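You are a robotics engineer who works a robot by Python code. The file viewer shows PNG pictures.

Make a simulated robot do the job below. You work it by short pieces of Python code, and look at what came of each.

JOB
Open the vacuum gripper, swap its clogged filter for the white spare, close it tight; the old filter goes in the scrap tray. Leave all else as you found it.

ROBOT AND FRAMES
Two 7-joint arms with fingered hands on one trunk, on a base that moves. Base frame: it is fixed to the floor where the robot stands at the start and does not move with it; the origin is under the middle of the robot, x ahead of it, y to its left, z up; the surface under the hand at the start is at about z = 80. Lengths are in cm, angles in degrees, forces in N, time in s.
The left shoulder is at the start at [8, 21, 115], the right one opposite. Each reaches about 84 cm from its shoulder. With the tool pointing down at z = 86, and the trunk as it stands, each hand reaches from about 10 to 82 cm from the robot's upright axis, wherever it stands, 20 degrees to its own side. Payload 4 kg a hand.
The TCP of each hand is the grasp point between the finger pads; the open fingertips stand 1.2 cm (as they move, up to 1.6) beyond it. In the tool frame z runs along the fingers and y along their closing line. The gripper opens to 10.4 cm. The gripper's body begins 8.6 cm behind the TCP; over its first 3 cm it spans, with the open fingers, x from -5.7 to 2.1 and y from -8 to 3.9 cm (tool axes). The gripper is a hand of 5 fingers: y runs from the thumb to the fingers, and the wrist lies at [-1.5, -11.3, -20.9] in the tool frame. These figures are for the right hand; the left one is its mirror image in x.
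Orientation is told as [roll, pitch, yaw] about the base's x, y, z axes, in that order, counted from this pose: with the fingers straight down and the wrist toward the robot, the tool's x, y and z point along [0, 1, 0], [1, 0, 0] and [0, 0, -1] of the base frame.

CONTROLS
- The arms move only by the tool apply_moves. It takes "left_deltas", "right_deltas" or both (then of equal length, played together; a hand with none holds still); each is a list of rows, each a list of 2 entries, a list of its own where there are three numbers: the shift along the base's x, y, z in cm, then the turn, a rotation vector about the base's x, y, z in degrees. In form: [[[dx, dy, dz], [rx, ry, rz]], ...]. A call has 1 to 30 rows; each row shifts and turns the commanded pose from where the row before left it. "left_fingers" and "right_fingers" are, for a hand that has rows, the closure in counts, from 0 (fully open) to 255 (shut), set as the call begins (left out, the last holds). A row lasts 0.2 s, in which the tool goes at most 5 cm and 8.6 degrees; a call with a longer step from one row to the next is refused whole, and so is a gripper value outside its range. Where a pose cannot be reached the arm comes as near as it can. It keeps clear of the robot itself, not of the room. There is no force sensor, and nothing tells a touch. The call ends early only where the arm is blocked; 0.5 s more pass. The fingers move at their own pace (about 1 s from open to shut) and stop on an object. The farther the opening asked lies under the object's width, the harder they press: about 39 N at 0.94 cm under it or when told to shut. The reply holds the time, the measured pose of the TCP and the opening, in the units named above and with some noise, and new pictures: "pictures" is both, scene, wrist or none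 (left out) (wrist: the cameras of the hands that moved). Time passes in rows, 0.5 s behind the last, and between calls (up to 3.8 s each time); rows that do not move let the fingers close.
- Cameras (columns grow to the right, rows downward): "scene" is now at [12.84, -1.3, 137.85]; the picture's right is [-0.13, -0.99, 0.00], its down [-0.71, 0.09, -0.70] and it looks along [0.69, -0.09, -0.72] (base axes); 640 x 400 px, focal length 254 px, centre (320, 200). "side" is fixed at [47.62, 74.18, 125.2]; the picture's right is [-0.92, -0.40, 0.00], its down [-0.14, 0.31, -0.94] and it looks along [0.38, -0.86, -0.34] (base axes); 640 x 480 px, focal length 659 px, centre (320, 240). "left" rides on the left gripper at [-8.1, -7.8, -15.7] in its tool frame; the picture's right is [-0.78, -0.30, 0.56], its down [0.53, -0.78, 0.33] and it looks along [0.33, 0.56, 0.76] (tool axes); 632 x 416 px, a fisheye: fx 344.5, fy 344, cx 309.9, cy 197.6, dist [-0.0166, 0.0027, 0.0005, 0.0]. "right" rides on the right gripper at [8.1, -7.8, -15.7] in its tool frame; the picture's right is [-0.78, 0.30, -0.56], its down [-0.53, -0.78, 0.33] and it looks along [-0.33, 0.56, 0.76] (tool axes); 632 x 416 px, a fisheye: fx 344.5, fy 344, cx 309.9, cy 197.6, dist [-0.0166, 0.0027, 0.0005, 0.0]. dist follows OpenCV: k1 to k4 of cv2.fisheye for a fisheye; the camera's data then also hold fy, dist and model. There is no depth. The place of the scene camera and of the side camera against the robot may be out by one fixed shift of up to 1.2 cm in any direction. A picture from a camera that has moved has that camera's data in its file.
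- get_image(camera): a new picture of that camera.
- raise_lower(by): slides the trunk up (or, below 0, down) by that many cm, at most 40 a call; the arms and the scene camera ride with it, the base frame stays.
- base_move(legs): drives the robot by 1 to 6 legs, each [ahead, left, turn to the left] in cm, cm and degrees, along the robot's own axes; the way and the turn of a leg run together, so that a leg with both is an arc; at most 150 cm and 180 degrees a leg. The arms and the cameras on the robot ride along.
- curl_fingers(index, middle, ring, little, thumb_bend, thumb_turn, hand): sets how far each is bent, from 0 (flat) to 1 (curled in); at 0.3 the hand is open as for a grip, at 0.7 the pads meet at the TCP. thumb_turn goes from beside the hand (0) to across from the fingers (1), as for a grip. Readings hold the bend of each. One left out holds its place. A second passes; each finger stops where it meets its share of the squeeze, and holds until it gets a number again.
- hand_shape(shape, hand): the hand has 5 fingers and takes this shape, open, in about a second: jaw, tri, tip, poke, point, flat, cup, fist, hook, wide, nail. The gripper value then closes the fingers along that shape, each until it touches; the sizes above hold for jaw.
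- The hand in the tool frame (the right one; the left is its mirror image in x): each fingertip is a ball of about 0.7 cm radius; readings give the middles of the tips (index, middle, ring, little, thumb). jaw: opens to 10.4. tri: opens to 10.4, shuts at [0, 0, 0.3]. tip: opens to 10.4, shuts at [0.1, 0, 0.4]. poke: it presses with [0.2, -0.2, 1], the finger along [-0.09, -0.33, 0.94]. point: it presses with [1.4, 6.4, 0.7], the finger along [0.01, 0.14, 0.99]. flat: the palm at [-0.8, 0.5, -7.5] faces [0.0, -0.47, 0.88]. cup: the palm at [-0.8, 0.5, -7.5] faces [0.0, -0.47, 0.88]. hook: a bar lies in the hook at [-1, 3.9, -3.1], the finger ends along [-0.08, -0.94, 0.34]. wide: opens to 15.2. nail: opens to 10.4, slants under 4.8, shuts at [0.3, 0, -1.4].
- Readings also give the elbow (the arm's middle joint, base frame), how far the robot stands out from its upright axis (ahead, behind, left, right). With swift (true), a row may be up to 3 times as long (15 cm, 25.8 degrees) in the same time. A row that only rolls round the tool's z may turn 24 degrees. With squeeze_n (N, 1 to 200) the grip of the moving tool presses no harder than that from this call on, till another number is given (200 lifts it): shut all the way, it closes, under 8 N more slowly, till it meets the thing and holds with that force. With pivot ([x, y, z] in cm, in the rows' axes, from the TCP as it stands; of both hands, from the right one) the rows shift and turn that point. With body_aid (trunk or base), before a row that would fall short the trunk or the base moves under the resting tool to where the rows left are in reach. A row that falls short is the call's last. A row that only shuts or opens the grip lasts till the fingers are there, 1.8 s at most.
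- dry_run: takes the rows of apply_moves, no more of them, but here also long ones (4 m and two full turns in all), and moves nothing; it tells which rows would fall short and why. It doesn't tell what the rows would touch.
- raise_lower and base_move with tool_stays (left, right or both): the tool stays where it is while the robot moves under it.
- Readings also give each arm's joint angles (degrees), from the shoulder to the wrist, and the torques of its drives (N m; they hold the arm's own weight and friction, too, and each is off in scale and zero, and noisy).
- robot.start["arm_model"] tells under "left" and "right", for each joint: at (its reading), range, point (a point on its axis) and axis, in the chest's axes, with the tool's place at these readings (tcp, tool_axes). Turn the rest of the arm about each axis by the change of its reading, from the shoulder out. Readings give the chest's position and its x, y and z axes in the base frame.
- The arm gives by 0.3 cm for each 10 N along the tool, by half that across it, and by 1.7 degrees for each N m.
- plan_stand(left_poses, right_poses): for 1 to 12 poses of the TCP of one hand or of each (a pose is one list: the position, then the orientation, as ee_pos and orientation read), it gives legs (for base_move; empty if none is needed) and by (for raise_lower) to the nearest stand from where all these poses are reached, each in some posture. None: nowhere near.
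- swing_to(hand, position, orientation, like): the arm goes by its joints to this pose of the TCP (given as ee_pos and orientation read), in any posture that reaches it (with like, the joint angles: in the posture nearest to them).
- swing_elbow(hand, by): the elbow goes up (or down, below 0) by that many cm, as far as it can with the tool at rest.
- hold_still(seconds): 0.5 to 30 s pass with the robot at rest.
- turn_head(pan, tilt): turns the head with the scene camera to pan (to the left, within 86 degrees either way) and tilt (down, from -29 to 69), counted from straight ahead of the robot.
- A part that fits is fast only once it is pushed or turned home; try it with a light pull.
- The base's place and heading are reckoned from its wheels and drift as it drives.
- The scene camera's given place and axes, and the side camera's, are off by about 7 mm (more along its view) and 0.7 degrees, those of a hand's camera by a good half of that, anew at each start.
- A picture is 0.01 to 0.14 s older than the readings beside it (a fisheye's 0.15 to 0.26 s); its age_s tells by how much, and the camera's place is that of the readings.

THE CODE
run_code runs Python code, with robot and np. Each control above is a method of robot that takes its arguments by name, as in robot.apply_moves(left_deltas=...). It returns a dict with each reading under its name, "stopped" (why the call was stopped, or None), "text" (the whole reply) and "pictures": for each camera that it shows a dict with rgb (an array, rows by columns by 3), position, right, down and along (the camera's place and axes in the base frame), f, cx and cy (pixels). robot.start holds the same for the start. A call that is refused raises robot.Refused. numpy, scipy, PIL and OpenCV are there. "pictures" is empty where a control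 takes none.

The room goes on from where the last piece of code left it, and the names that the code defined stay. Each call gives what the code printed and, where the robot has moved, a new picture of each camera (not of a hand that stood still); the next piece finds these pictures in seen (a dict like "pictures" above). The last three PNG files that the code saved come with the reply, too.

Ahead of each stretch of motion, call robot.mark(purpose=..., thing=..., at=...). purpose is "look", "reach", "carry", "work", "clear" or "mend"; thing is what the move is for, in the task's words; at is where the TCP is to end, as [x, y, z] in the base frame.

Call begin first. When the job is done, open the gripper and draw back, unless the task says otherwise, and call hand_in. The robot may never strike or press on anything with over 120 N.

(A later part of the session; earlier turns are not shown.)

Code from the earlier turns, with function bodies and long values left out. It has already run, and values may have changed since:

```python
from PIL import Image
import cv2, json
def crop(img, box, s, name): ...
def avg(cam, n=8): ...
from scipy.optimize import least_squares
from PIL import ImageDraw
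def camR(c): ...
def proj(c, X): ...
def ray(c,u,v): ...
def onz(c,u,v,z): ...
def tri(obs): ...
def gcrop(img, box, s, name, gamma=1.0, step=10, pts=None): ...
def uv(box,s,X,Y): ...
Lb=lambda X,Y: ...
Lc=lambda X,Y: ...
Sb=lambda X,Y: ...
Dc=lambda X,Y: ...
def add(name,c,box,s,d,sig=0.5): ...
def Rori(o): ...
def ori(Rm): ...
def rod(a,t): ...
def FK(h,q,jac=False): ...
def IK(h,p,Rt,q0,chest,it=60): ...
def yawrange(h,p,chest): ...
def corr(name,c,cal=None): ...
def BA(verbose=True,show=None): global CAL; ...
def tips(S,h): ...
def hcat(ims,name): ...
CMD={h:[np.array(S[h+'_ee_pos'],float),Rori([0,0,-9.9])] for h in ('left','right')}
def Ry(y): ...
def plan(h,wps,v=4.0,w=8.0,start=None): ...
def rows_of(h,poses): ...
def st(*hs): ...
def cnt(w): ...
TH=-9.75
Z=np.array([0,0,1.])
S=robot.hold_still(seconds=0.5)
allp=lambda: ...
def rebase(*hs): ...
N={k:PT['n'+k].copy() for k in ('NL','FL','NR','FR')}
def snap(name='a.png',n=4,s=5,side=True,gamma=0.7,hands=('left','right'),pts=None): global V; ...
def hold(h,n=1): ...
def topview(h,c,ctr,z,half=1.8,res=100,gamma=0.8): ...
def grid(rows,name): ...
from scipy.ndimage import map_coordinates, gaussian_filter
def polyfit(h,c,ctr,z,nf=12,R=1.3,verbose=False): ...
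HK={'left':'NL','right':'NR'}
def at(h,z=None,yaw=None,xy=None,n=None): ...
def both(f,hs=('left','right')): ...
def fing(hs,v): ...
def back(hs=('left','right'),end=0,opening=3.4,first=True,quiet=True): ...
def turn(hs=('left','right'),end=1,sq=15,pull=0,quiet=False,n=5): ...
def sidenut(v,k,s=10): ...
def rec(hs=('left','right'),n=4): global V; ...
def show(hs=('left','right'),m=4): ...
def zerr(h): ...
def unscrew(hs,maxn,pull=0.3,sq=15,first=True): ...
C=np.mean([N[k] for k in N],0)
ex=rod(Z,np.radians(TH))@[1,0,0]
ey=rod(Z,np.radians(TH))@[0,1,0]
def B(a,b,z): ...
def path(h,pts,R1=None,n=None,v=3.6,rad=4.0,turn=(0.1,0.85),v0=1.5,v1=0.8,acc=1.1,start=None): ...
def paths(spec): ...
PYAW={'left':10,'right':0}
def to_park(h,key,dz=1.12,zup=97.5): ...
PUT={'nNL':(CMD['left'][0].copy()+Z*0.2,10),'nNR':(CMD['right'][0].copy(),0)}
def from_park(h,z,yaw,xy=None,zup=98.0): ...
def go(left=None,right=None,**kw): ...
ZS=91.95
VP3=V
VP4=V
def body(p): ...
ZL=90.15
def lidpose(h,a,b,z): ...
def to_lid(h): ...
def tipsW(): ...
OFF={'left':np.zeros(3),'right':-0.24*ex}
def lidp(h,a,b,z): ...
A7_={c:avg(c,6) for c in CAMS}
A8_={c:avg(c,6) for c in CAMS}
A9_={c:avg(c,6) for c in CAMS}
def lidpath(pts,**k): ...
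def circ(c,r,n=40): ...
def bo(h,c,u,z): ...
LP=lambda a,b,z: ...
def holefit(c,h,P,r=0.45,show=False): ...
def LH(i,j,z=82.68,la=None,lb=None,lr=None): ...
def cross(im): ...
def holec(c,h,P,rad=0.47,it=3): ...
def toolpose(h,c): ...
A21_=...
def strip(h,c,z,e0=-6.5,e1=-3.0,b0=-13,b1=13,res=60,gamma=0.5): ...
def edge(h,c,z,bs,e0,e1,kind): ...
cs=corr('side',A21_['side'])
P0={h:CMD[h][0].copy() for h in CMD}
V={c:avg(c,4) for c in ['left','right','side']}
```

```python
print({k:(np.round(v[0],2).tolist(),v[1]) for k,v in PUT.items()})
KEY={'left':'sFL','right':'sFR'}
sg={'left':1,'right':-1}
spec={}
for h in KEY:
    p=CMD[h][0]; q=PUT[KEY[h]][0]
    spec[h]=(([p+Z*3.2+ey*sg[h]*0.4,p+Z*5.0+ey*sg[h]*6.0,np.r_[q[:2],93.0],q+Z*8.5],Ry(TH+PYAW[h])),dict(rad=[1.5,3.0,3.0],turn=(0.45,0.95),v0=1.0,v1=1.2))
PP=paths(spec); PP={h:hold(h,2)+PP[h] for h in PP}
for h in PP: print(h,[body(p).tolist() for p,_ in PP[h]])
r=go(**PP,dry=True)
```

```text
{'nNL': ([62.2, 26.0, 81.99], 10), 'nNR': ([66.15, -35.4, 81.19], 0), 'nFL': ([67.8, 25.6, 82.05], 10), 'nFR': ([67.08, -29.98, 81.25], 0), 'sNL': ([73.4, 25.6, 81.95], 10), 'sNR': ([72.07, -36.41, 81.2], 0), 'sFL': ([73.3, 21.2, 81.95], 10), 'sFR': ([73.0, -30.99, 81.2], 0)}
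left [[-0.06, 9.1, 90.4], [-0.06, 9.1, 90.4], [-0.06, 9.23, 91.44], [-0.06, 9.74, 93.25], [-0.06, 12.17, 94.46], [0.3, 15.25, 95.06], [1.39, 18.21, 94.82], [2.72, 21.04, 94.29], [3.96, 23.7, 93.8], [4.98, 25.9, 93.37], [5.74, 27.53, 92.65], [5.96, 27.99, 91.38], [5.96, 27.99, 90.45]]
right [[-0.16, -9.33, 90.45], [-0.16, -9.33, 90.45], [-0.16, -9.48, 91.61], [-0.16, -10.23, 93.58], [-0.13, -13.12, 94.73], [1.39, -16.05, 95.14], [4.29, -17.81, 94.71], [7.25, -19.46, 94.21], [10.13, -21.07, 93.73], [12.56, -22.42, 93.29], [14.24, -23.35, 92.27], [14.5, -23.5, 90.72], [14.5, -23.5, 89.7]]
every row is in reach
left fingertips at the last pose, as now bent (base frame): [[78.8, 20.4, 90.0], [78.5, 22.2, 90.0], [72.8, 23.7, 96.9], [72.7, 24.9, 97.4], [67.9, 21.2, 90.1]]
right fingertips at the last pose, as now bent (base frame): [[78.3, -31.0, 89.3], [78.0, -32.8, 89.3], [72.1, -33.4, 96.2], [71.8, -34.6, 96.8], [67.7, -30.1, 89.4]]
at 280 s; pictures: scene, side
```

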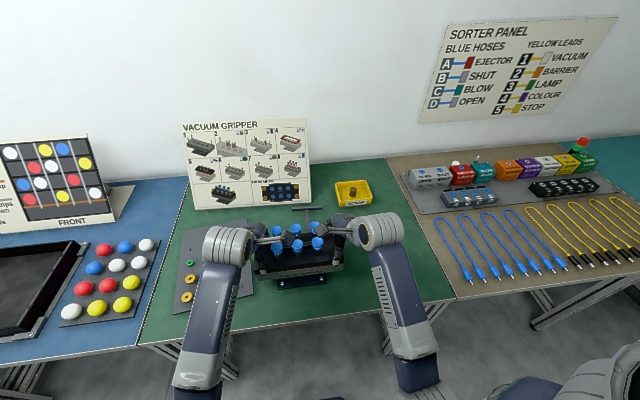

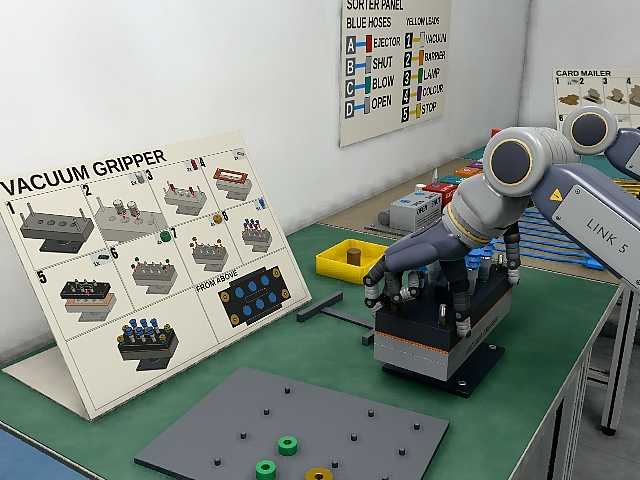

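```python
sc=corr('scene',A21_['scene']); print([np.round(onz(sc,u,v,80.15),1) for u,v in ((195,209),(310,204))])
if onz(sc,195,209,80.15)[0]>83:
    robot.mark(purpose='clear',thing='lid of the vacuum gripper',at=[float(x) for x in PP['left'][-1][0]])
    go(**PP,lf=0,rf=0)
    V={c:avg(c,4) for c in ['left','right','side','scene']}; A24_=V
def green(c):
    r=c['rgb'].astype(float); return r
def ringfit(h,c,P,R=1.04,kind='lum',it=3,span=0.35):
    """centre of a round top face of radius R in the plane z=P[2]"""
    cc=corr(h,c); g=(c['rgb'].astype(float)/255)**0.6
    P=np.array(P,float); th=np.radians(np.arange(0,360,4.)); rr=np.arange(max(R-span,0.1),R+span,0.01)
    for k in range(it):
        Pw=np.stack([P[0]+np.outer(np.cos(th),rr),P[1]+np.outer(np.sin(th),rr),np.full((len(th),len(rr)),P[2])],-1)
        u=proj(cc,Pw.reshape(-1,3))
        pr=np.stack([map_coordinates(g[...,j],[u[:,1],u[:,0]],order=3).reshape(len(th),-1) for j in range(3)],-1)
        d=np.linalg.norm(gaussian_filter(pr,(0.5,3,0),order=(0,1,0)),axis=2); i=d.argmax(1); r=rr[i]
        s=least_squares(lambda p:p[0]*np.cos(th)+p[1]*np.sin(th)+p[2]-r,[0,0,R],loss='cauchy',f_scale=0.03)
        P[:2]+=s.x[:2]
    return P,round(s.x[2],2)
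ZTOP={'sFL':81.88,'sNL':81.88,'sFR':81.28,'sNR':81.28,'nFL':82.0,'nNL':82.0,'nFR':81.4,'nNR':81.4}
def tv(h,c,P,half=1.8): return cross(topview(h,c,P,P[2],half=half))
grid([[tv(h,v[h],np.r_[PUT[k][0][:2],ZTOP[k]]) for k in ks for v in (V,)] for h,ks in (('left',('sFL','sNL','nFL','nNL')),('right',('sFR','sNR','nFR','nNR')))]+[[tv(h,v[h],np.r_[PUT[k][0][:2],ZTOP[k]]) for h,k,v in (('left','sFL',VP4),('left','sNL',VP3),('right','sFR',VP4),('right','sNR',VP3))]],'a.png')
```

```text
[array([97.1, 25.2, 80.2]), array([ 86.5, -15.2,  80.2])]
t=283.2 l pos [73.29, 21.4, 90.24] ori [-0.1, 0.2, 0.0] err [-0.01  0.2  -0.21] [-0.1  0.2 -0.2] w 9.85 
     tq [-0.79, 10.24, -1.34, 4.75, 0.13, 0.97, 0.12] q [0.3, 25.5, 13.3, 87.9, -3.2, -75.9, -4.6] elb [34.85, 19.98, 98.41]
t=283.2 r pos [73.01, -30.88, 89.69] ori [0.0, 0.4, -9.9] err [ 0.01  0.11 -0.01] [ 0.1  0.4 -0.1] w 10.16 
     tq [0.02, 12.83, -1.14, 5.75, -0.03, 0.67, 0.19] q [-4.0, 40.1, 15.7, 64.9, -3.5, -67.4, -11.3] elb [34.43, -19.89, 101.47]
at 283 s; pictures: scene, right, left, side, a.png
```

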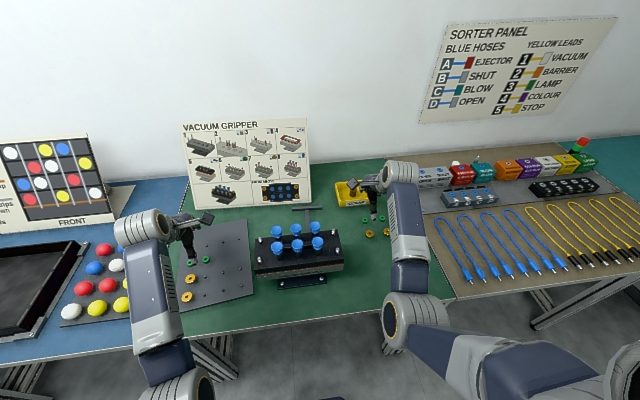

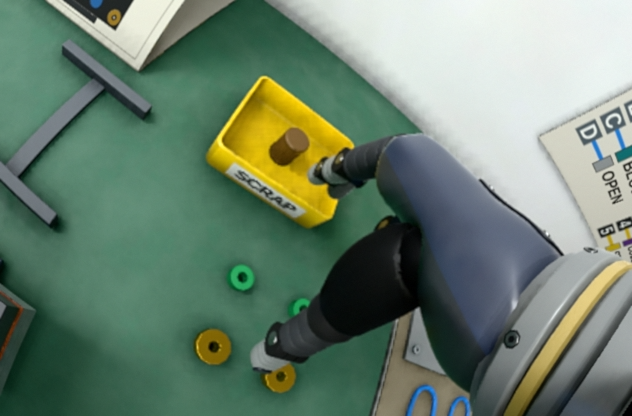

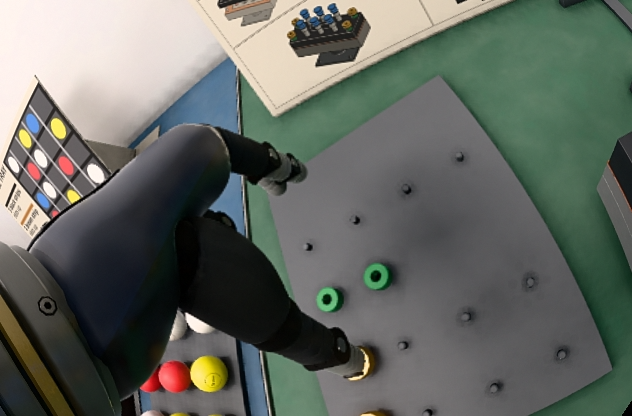

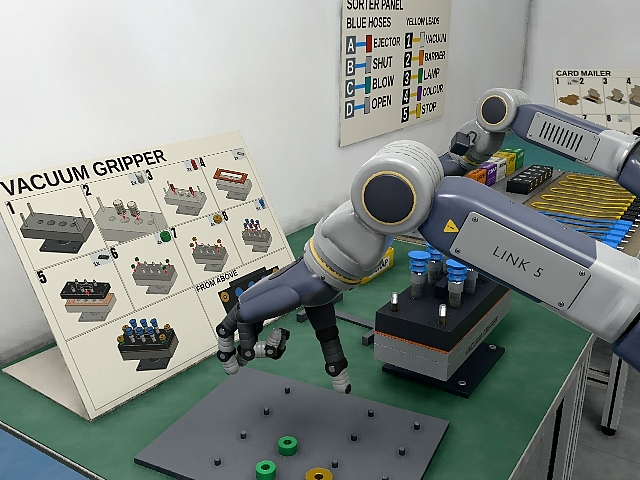

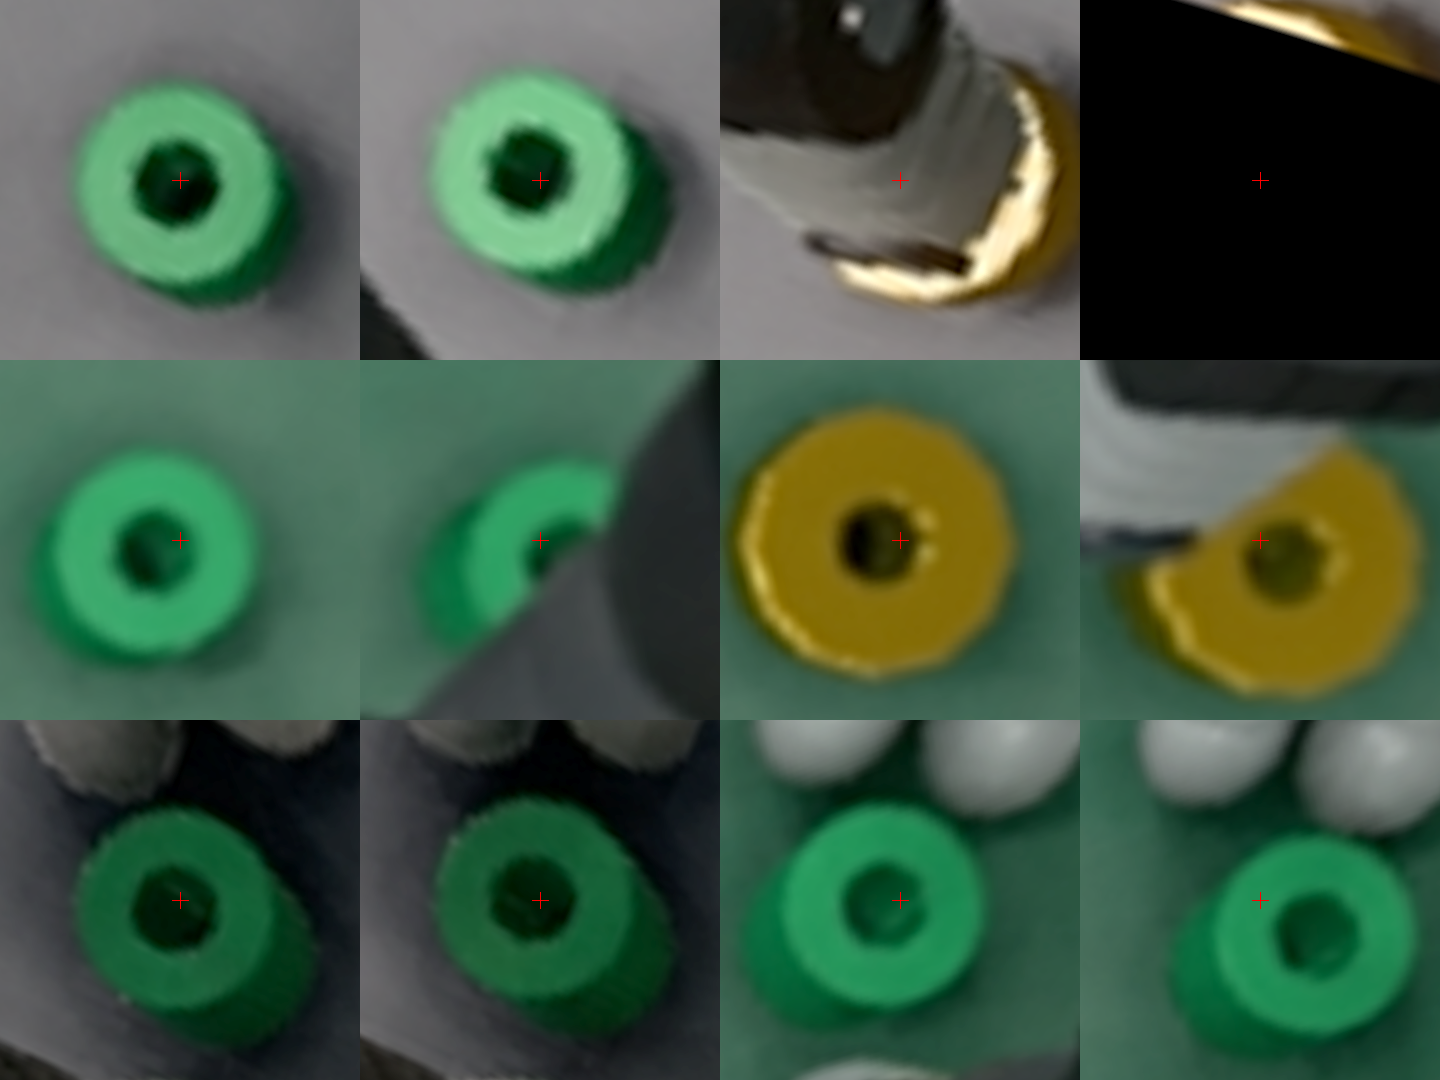

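```python
tg={'left':np.r_[PUT['sFL'][0][:2]+[-0.03,0.0],82.1],'right':np.r_[PUT['sFR'][0][:2]+[-0.08,0.15],81.3]}
robot.mark(purpose='reach',thing='far spacers',at=[float(x) for x in tg['left']])
go(**paths({h:(([tg[h]],CMD[h][1]),dict(v=1.7,v0=0.8,v1=0.5,n=8)) for h in tg}),lf=cnt(3.1),rf=cnt(3.1),squeeze_n=30)
V={c:avg(c,3) for c in ['left','right']}
ok=True
for h in tg:
    P,r=ringfit(h,V[h],np.r_[tg[h][:2],ZTOP[KEY[h]]],R=0.43,span=0.2); d=P[:2]-np.array(S[h+'_ee_pos'][:2]); print(h,P.round(2),r,'spacer-tcp',d.round(2)); ok&=np.linalg.norm(d)<0.35
im1=[tv(h,V[h],np.r_[S[h+'_ee_pos'][:2],ZTOP[KEY[h]]],2.4) for h in tg]
if ok:
    go(left=hold('left',3),right=hold('right',3),lf=cnt(1.0),rf=cnt(1.0),squeeze_n=3)
    V={c:avg(c,3) for c in ['left','right']}
grid([im1,[tv(h,V[h],np.r_[S[h+'_ee_pos'][:2],ZTOP[KEY[h]]],2.4) for h in tg]],'a.png')
```

```text
t=285.2 l pos [73.22, 21.28, 82.07] ori [-0.1, 0.2, 0.0] err [-0.05  0.08 -0.03] [-0.1  0.2 -0.2] w 2.97 
     tq [-0.41, 9.24, -0.96, 5.86, 0.16, 0.93, 0.12] q [0.4, 20.4, 13.5, 77.8, -2.1, -60.9, -4.2] elb [32.34, 20.86, 97.19]
t=285.2 r pos [72.86, -30.96, 81.22] ori [0.1, 0.3, -9.9] err [-0.06 -0.12 -0.08] [ 0.1  0.3 -0.2] w 3.07 
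     tq [0.27, 12.2, -0.9, 5.69, -0.02, 0.76, 0.14] q [-3.2, 36.7, 15.8, 53.7, -2.3, -53.0, -11.9] elb [33.06, -19.94, 100.83]
left [73.13 21.11 81.88] 0.42 spacer-tcp [-0.09 -0.17]
right [ 72.85 -30.61  81.28] 0.43 spacer-tcp [-0.01  0.35]
t=286.8 l pos [73.21, 21.27, 82.1] ori [-0.1, 0.2, 0.0] err [-0.06  0.07  0.  ] [-0.1  0.2 -0.2] w 1.24 
     tq [-0.53, 9.69, -1.28, 5.67, 0.14, 0.92, 0.11] q [0.4, 20.4, 13.5, 77.8, -2.2, -60.9, -4.2] elb [32.34, 20.86, 97.19]
t=286.8 r pos [72.85, -30.95, 81.23] ori [0.1, 0.3, -9.9] err [-0.07 -0.11 -0.07] [ 0.1  0.3 -0.2] w 1.47 
     tq [0.37, 12.3, -1.02, 5.66, 0.01, 0.72, 0.15] q [-3.2, 36.6, 15.8, 53.8, -2.3, -53.0, -11.9] elb [33.06, -19.94, 100.83]
at 287 s; pictures: scene, right, left, side, a.png
```

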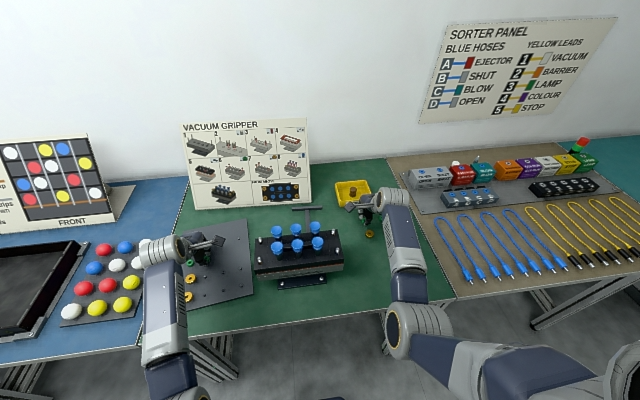

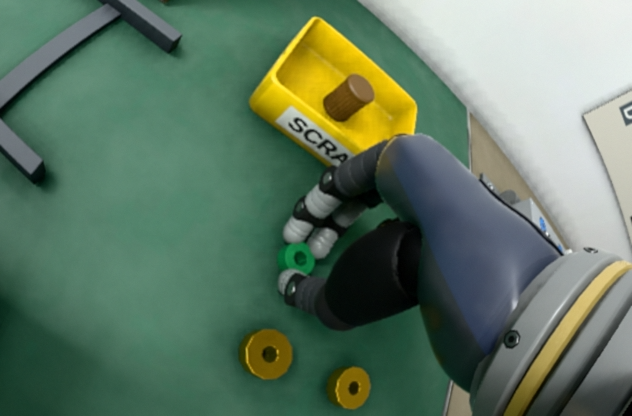

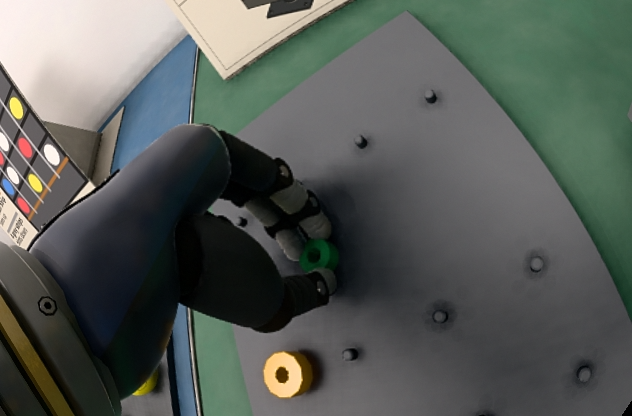

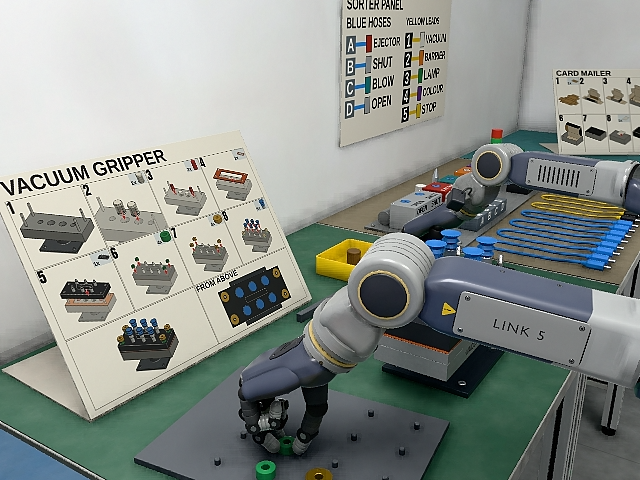

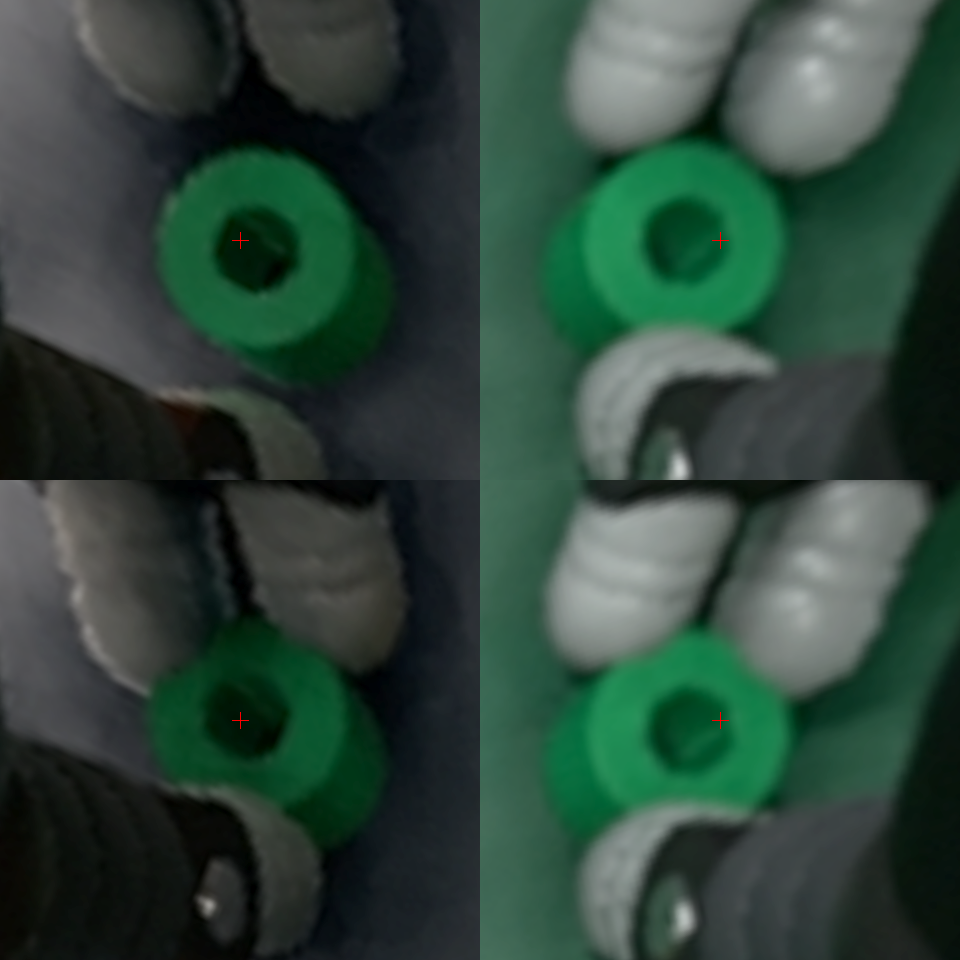

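```python
HK.update(left='FL',right='FR')
INH={}
for h in tg:
    P,r=ringfit(h,V[h],np.r_[S[h+'_ee_pos'][:2],ZTOP[KEY[h]]]+(np.r_[0,0.3,0] if h=='right' else 0),R=0.43,span=0.2); INH[h]=P-np.array(S[h+'_ee_pos']); print(h,INH[h].round(2),r)
VG=V
xy={h:(N[HK[h]]-INH[h]+(OFF[h]*0.6))[:2] for h in tg}
PP=paths({h:from_park(h,96.6,PYAW[h],xy=xy[h],zup=98.0) for h in tg})
for h in PP: print(h,[body(p).tolist() for p,_ in PP[h]])
robot.mark(purpose='carry',thing='far spacers',at=[float(x) for x in np.r_[xy['left'],ZS]])
go(**PP)
V={c:avg(c,5) for c in ['left','right','side']}; A25_=V
grid([[tv(h,V[h],np.r_[S[h+'_ee_pos'][:2],S[h+'_ee_pos'][2]+INH[h][2]],2.0) for h in tg]+[tv(h,V[h],np.r_[N[HK[h]][:2],93.1],2.0) for h in tg],[tv(h,V[h],np.r_[N[HK[h]][:2],90.84],2.0) for h in tg]+[tv(h,V[h],np.r_[N['N'+HK[h][1]][:2],93.1],2.0) for h in tg]],'a.png')
gcrop(V['side']['rgb'],(360,200,540,350),7,'s.png',gamma=0.6)
```

```text
left [ 0.04 -0.06 -0.22] 0.43
right [-0.11  0.3   0.05] 0.42
left [[5.93, 27.98, 83.54], [5.93, 27.98, 85.91], [5.92, 27.92, 89.09], [5.75, 26.84, 92.18], [5.36, 24.42, 94.35], [4.86, 21.36, 95.47], [4.35, 18.17, 96.19], [3.89, 15.3, 96.83], [3.51, 12.97, 97.35], [3.23, 11.17, 97.7], [3.05, 10.06, 97.34], [3.04, 10.05, 96.6]]
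right [[14.4, -23.37, 82.74], [14.4, -23.37, 85.1], [14.38, -23.35, 88.28], [13.86, -22.75, 91.46], [12.47, -21.13, 93.93], [10.53, -18.88, 95.34], [8.43, -16.46, 96.11], [6.54, -14.27, 96.78], [5.01, -12.5, 97.32], [3.82, -11.12, 97.69], [3.09, -10.27, 97.34], [3.09, -10.27, 96.6]]
t=289.7 l pos [67.55, 4.07, 96.72] ori [0.0, 0.2, 0.0] err [0.16 0.06 0.12] [-0.   0.2 -0.2] w 1.24 
     tq [-0.29, 9.99, -0.86, 4.57, -0.16, 0.84, 0.08] q [-21.3, 29.2, 4.1, 95.8, -17.9, -91.0, 21.3] elb [34.82, 15.89, 99.06]
t=289.7 r pos [64.11, -16.11, 96.63] ori [0.1, 0.3, -9.9] err [ 0.12 -0.09  0.03] [ 0.1  0.3 -0.2] w 1.47 
     tq [0.62, 9.51, -0.64, 4.61, -0.19, 0.76, 0.11] q [-22.8, 28.8, 10.3, 96.9, -12.2, -88.7, 8.4] elb [29.08, -15.37, 98.6]
at 290 s; pictures: scene, right, left, side, a.png, s.png
```

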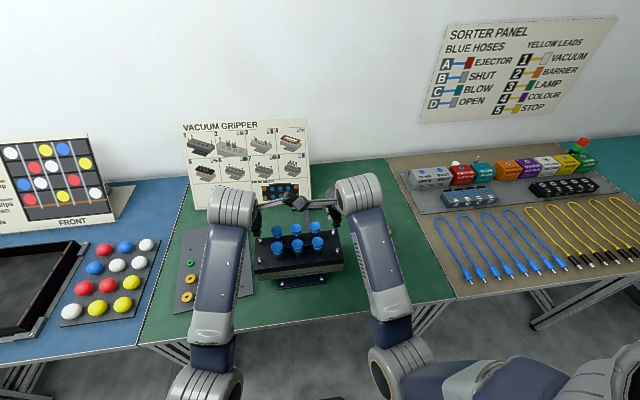

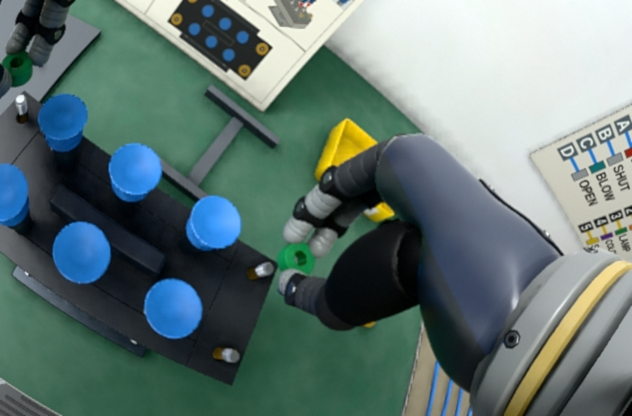

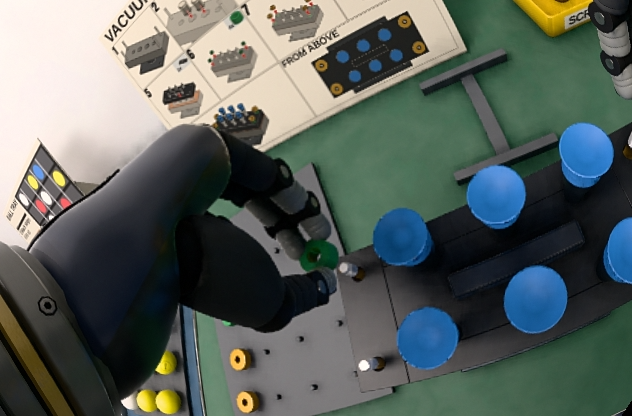

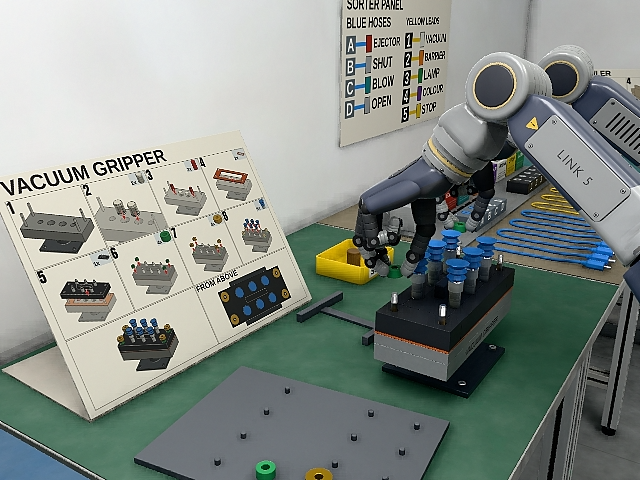

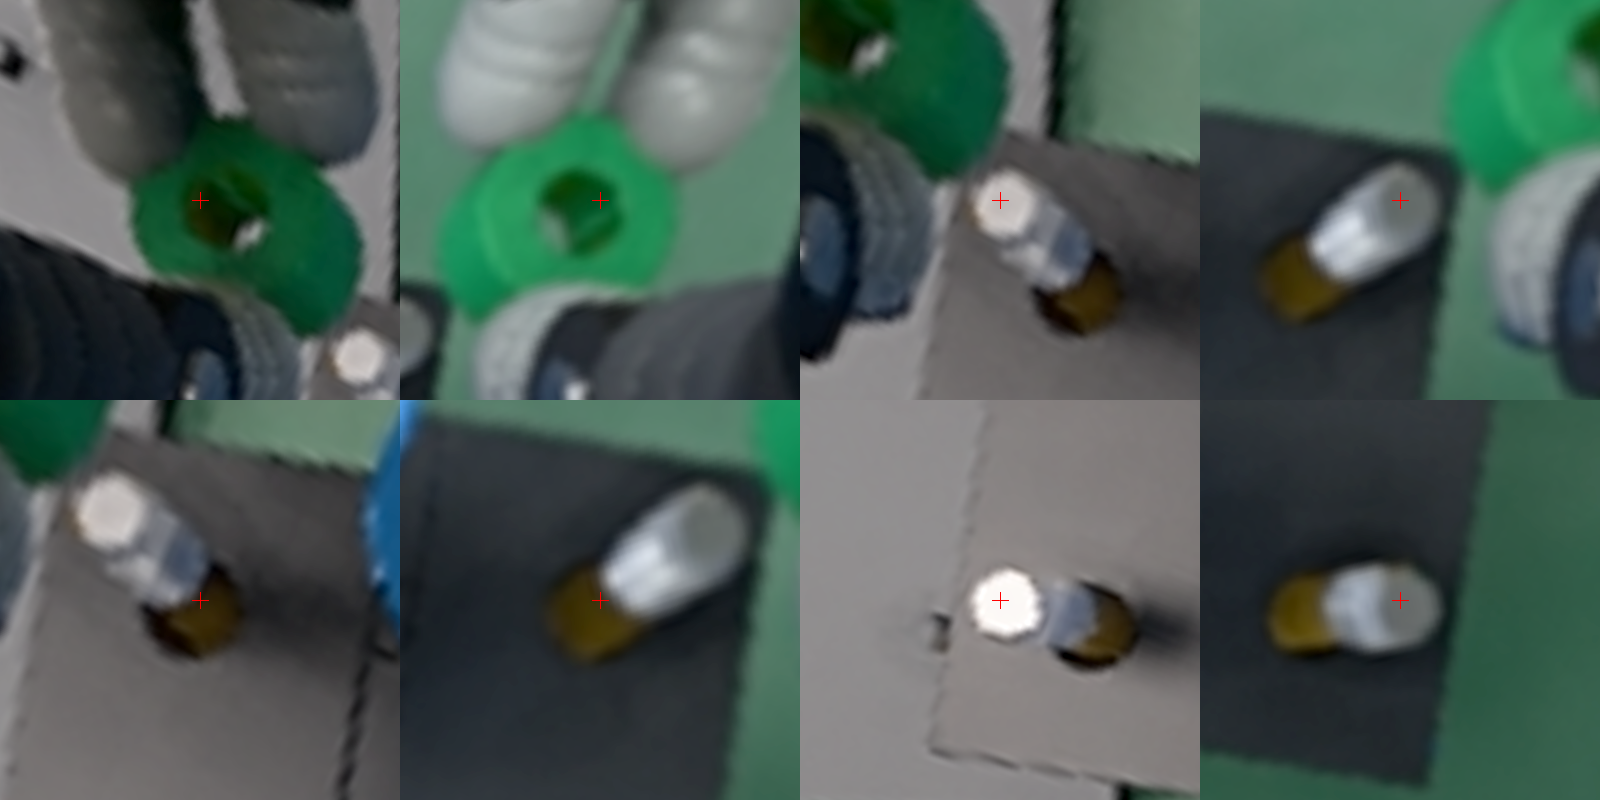

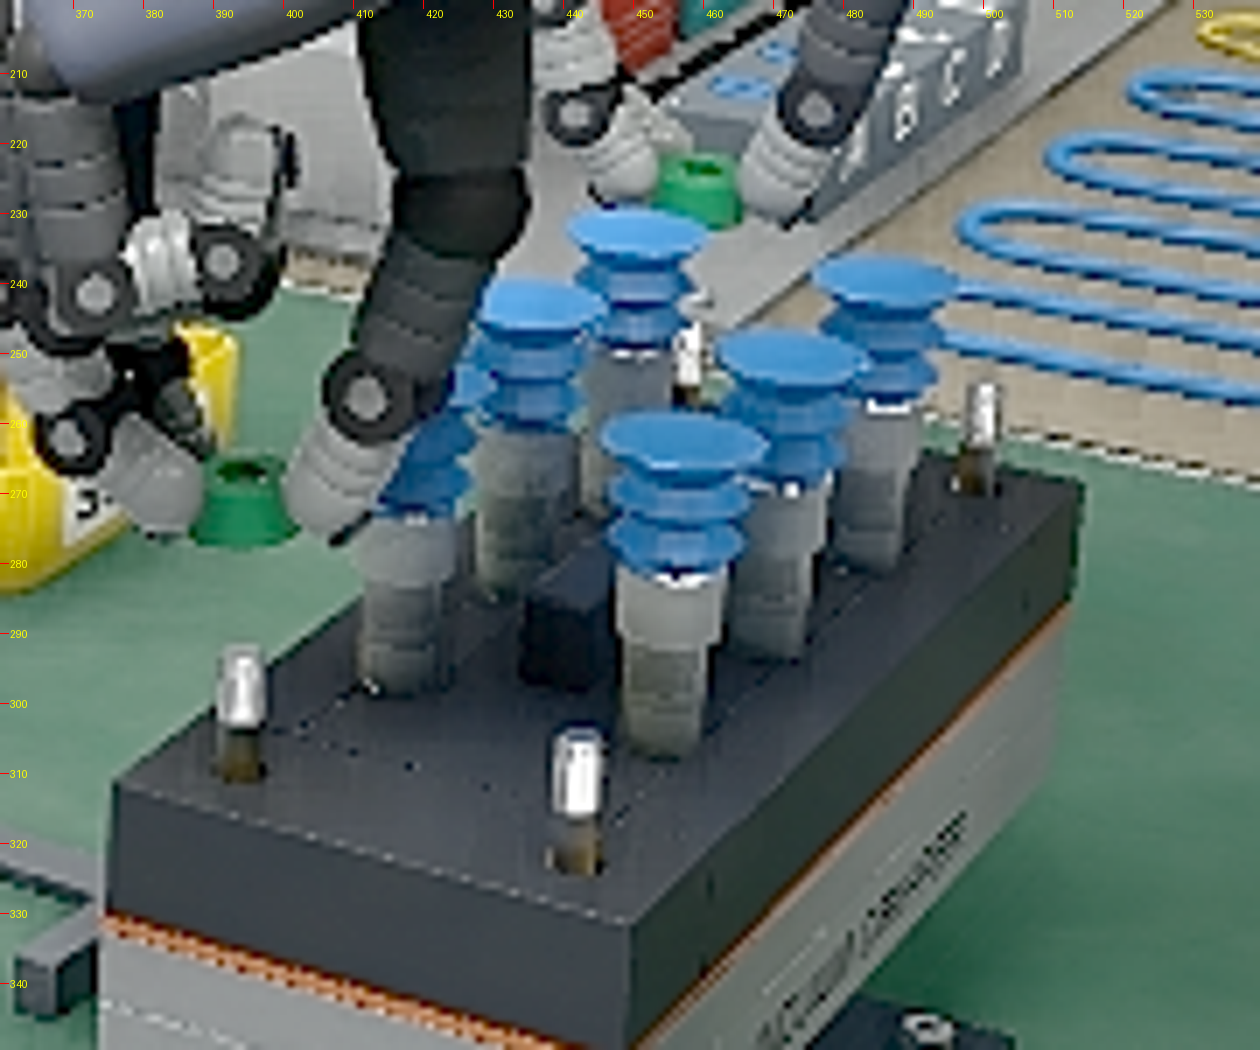

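```python
V['scene']=avg('scene',8); V['side']=avg('side',10)
def axis_pts(k,zs): return np.array([np.r_[N[k][:2],z] for z in zs])
def acrop(cam,c,k,half,s,zc=94.8,zs=(90.84,93.1,95.3,96.4)):
    cc=corr(cam,c); u=proj(cc,np.r_[N[k][:2],zc])[0]; b=(int(u[0])-half[0],int(u[1])-half[1],int(u[0])+half[0],int(u[1])+half[1])
    return gcrop(c['rgb'],b,s,None,gamma=0.6,step=5,pts=proj(cc,axis_pts(k,zs))),b
ims=[acrop('side',V['side'],k,(16,26),16) for k in ('FL','FR')]+[acrop('right',V['right'],'FL',(26,40),10.4)]
print([b for _,b in ims]); hcat([i for i,_ in ims],'a.png')
ims=[acrop('scene',V['scene'],k,(14,18),22) for k in ('FL','FR')]
print([b for _,b in ims]); hcat([i for i,_ in ims],'b.png')
```

```text
[(378, 252, 410, 304), (443, 208, 475, 260), (-10, 40, 42, 120)]
[(243, 215, 271, 251), (319, 207, 347, 243)]
at 290 s; pictures: a.png, b.png
```

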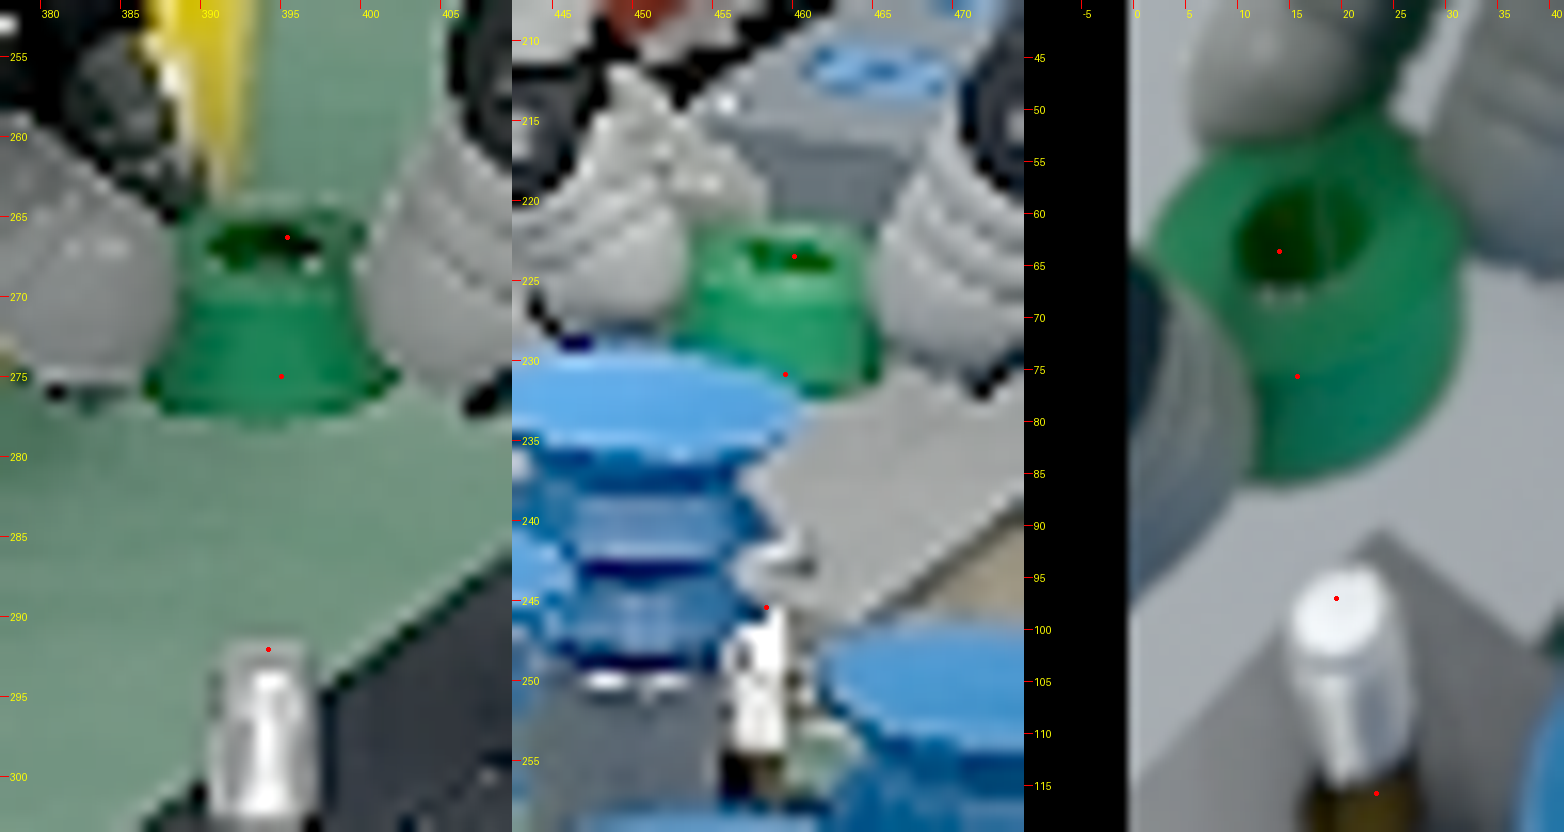

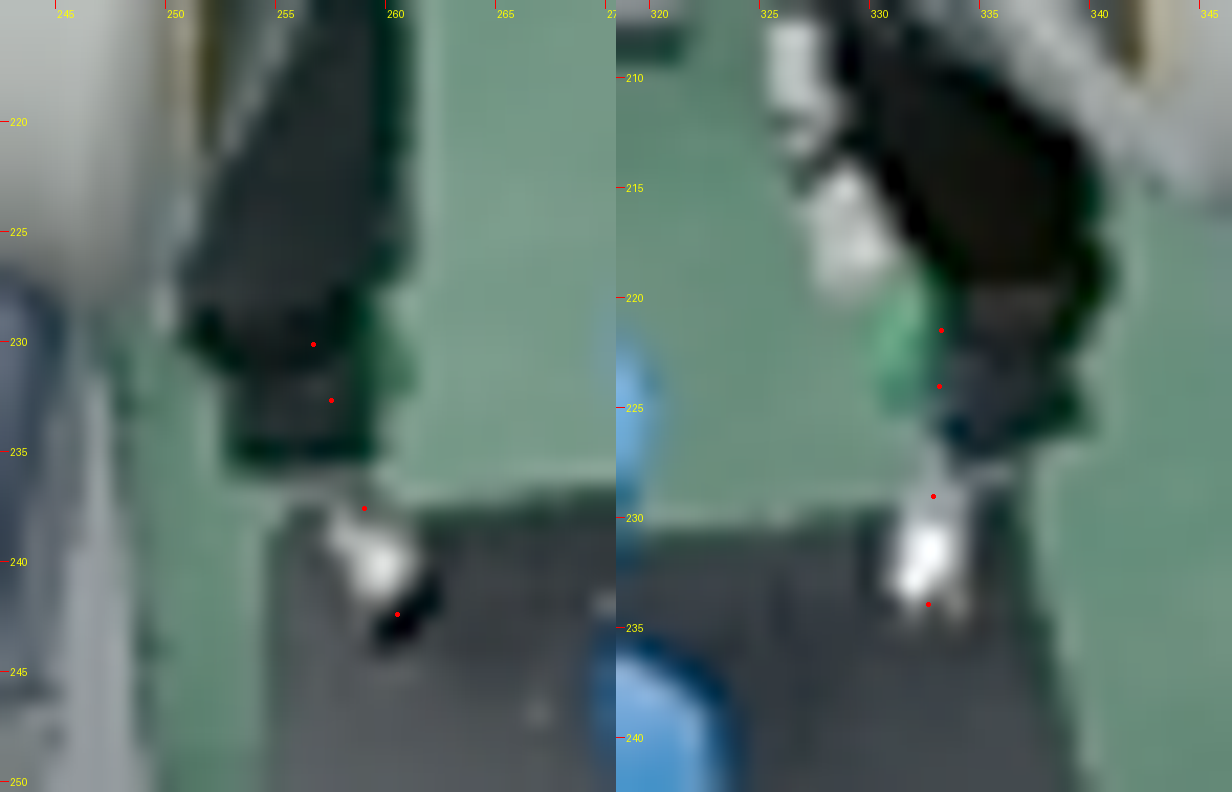

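```python
def relfit(k,obs,z0=96.4):
    """obs: (camera, residual px of part minus residual px of stud) with residuals taken against the stud axis at z0 / 93.1"""
    Pa=np.r_[N[k][:2],z0]
    def f(d): return np.concatenate([w*((proj(c,Pa+d)[0]-proj(c,Pa)[0])-np.array(r)) for c,r,w in obs])
    s=least_squares(f,np.zeros(3)); return s.x.round(2),s.fun.round(1)
def handres(h,v,k,part,stud,z0=96.4):
    c=corr(h,v[h]); return c,(proj(c,part)[0]-proj(c,np.r_[N[k][:2],z0])[0])-(proj(c,stud)[0]-proj(c,np.r_[N[k][:2],93.1])[0]),1
cs=corr('side',V['side'])
print('FL',relfit('FL',[(cs,(-1.06,0.3),1),(corr('right',V['right']),(2.1,-2.6),0.6),handres('left',V,'FL',[67.47,3.83,96.5],[67.40,3.92,93.1])]))
print('FR',relfit('FR',[(cs,(0,-0.2),1),handres('right',V,'FR',[63.99,-15.91,96.68],[64.02,-15.81,93.1])]))
print(N)
```

```text
FL (array([ 0.16, -0.01, -0.04]), array([-0.2, -0.2, -0.2,  0.7, -0.2, -0.2]))
FR (array([ 0.09, -0.29, -0.05]), array([-0.3, -0.1, -0. ,  0.1]))
{'NL': array([61.3565691 ,  4.99798257, 93.2665871 ]), 'FL': array([67.42807896,  3.95028347, 93.25968883]), 'NR': array([ 57.94242078, -14.70972155,  93.25007807]), 'FR': array([ 64.0198742 , -15.74187363,  93.26299709])}
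at 290 s; pictures: none, as the robot has not moved
```

```python
cor={'left':np.array([-0.15,0.01,0]),'right':np.array([-0.07,0.24,0])}
P0={h:CMD[h][0]+cor[h] for h in cor}
VH=V
go(**both(lambda h:plan(h,[(P0[h]-Z*0.8,CMD[h][1],1),(P0[h]-Z*1.8,CMD[h][1],2),(P0[h]-Z*2.75,CMD[h][1],4)])))
V={c:avg(c,4) for c in ['left','right','side']}
def inhand(v,h,s=7): return gcrop(v[h]['rgb'],(280,225,350,295) if h=='left' else (262,225,332,295),s,None,gamma=0.55,step=10)
grid([[inhand(v,h) for h in ('left','right')]+[acrop('side',v['side'],'FL',(17,17),14.4,zc=z)[0]] for v,z in ((VH,94.8),(V,93))],'a.png')
```

```text
t=291.6 l pos [67.27, 4.06, 93.82] ori [0.0, 0.2, 0.0] err [ 0.03  0.04 -0.03] [-0.   0.2 -0.2] w 1.23 
     tq [-0.28, 9.91, -0.95, 4.6, -0.18, 0.77, 0.07] q [-21.5, 25.6, 4.1, 94.4, -17.7, -86.4, 22.9] elb [33.27, 16.84, 97.88]
t=291.6 r pos [63.97, -15.71, 93.94] ori [0.1, 0.3, -9.9] err [0.05 0.07 0.09] [ 0.1  0.3 -0.2] w 1.46 
     tq [0.62, 10.0, -0.85, 4.42, -0.28, 0.86, 0.14] q [-23.3, 25.4, 10.2, 95.4, -12.0, -83.9, 9.9] elb [27.61, -16.06, 98.04]
at 292 s; pictures: scene, right, left, side, a.png
```

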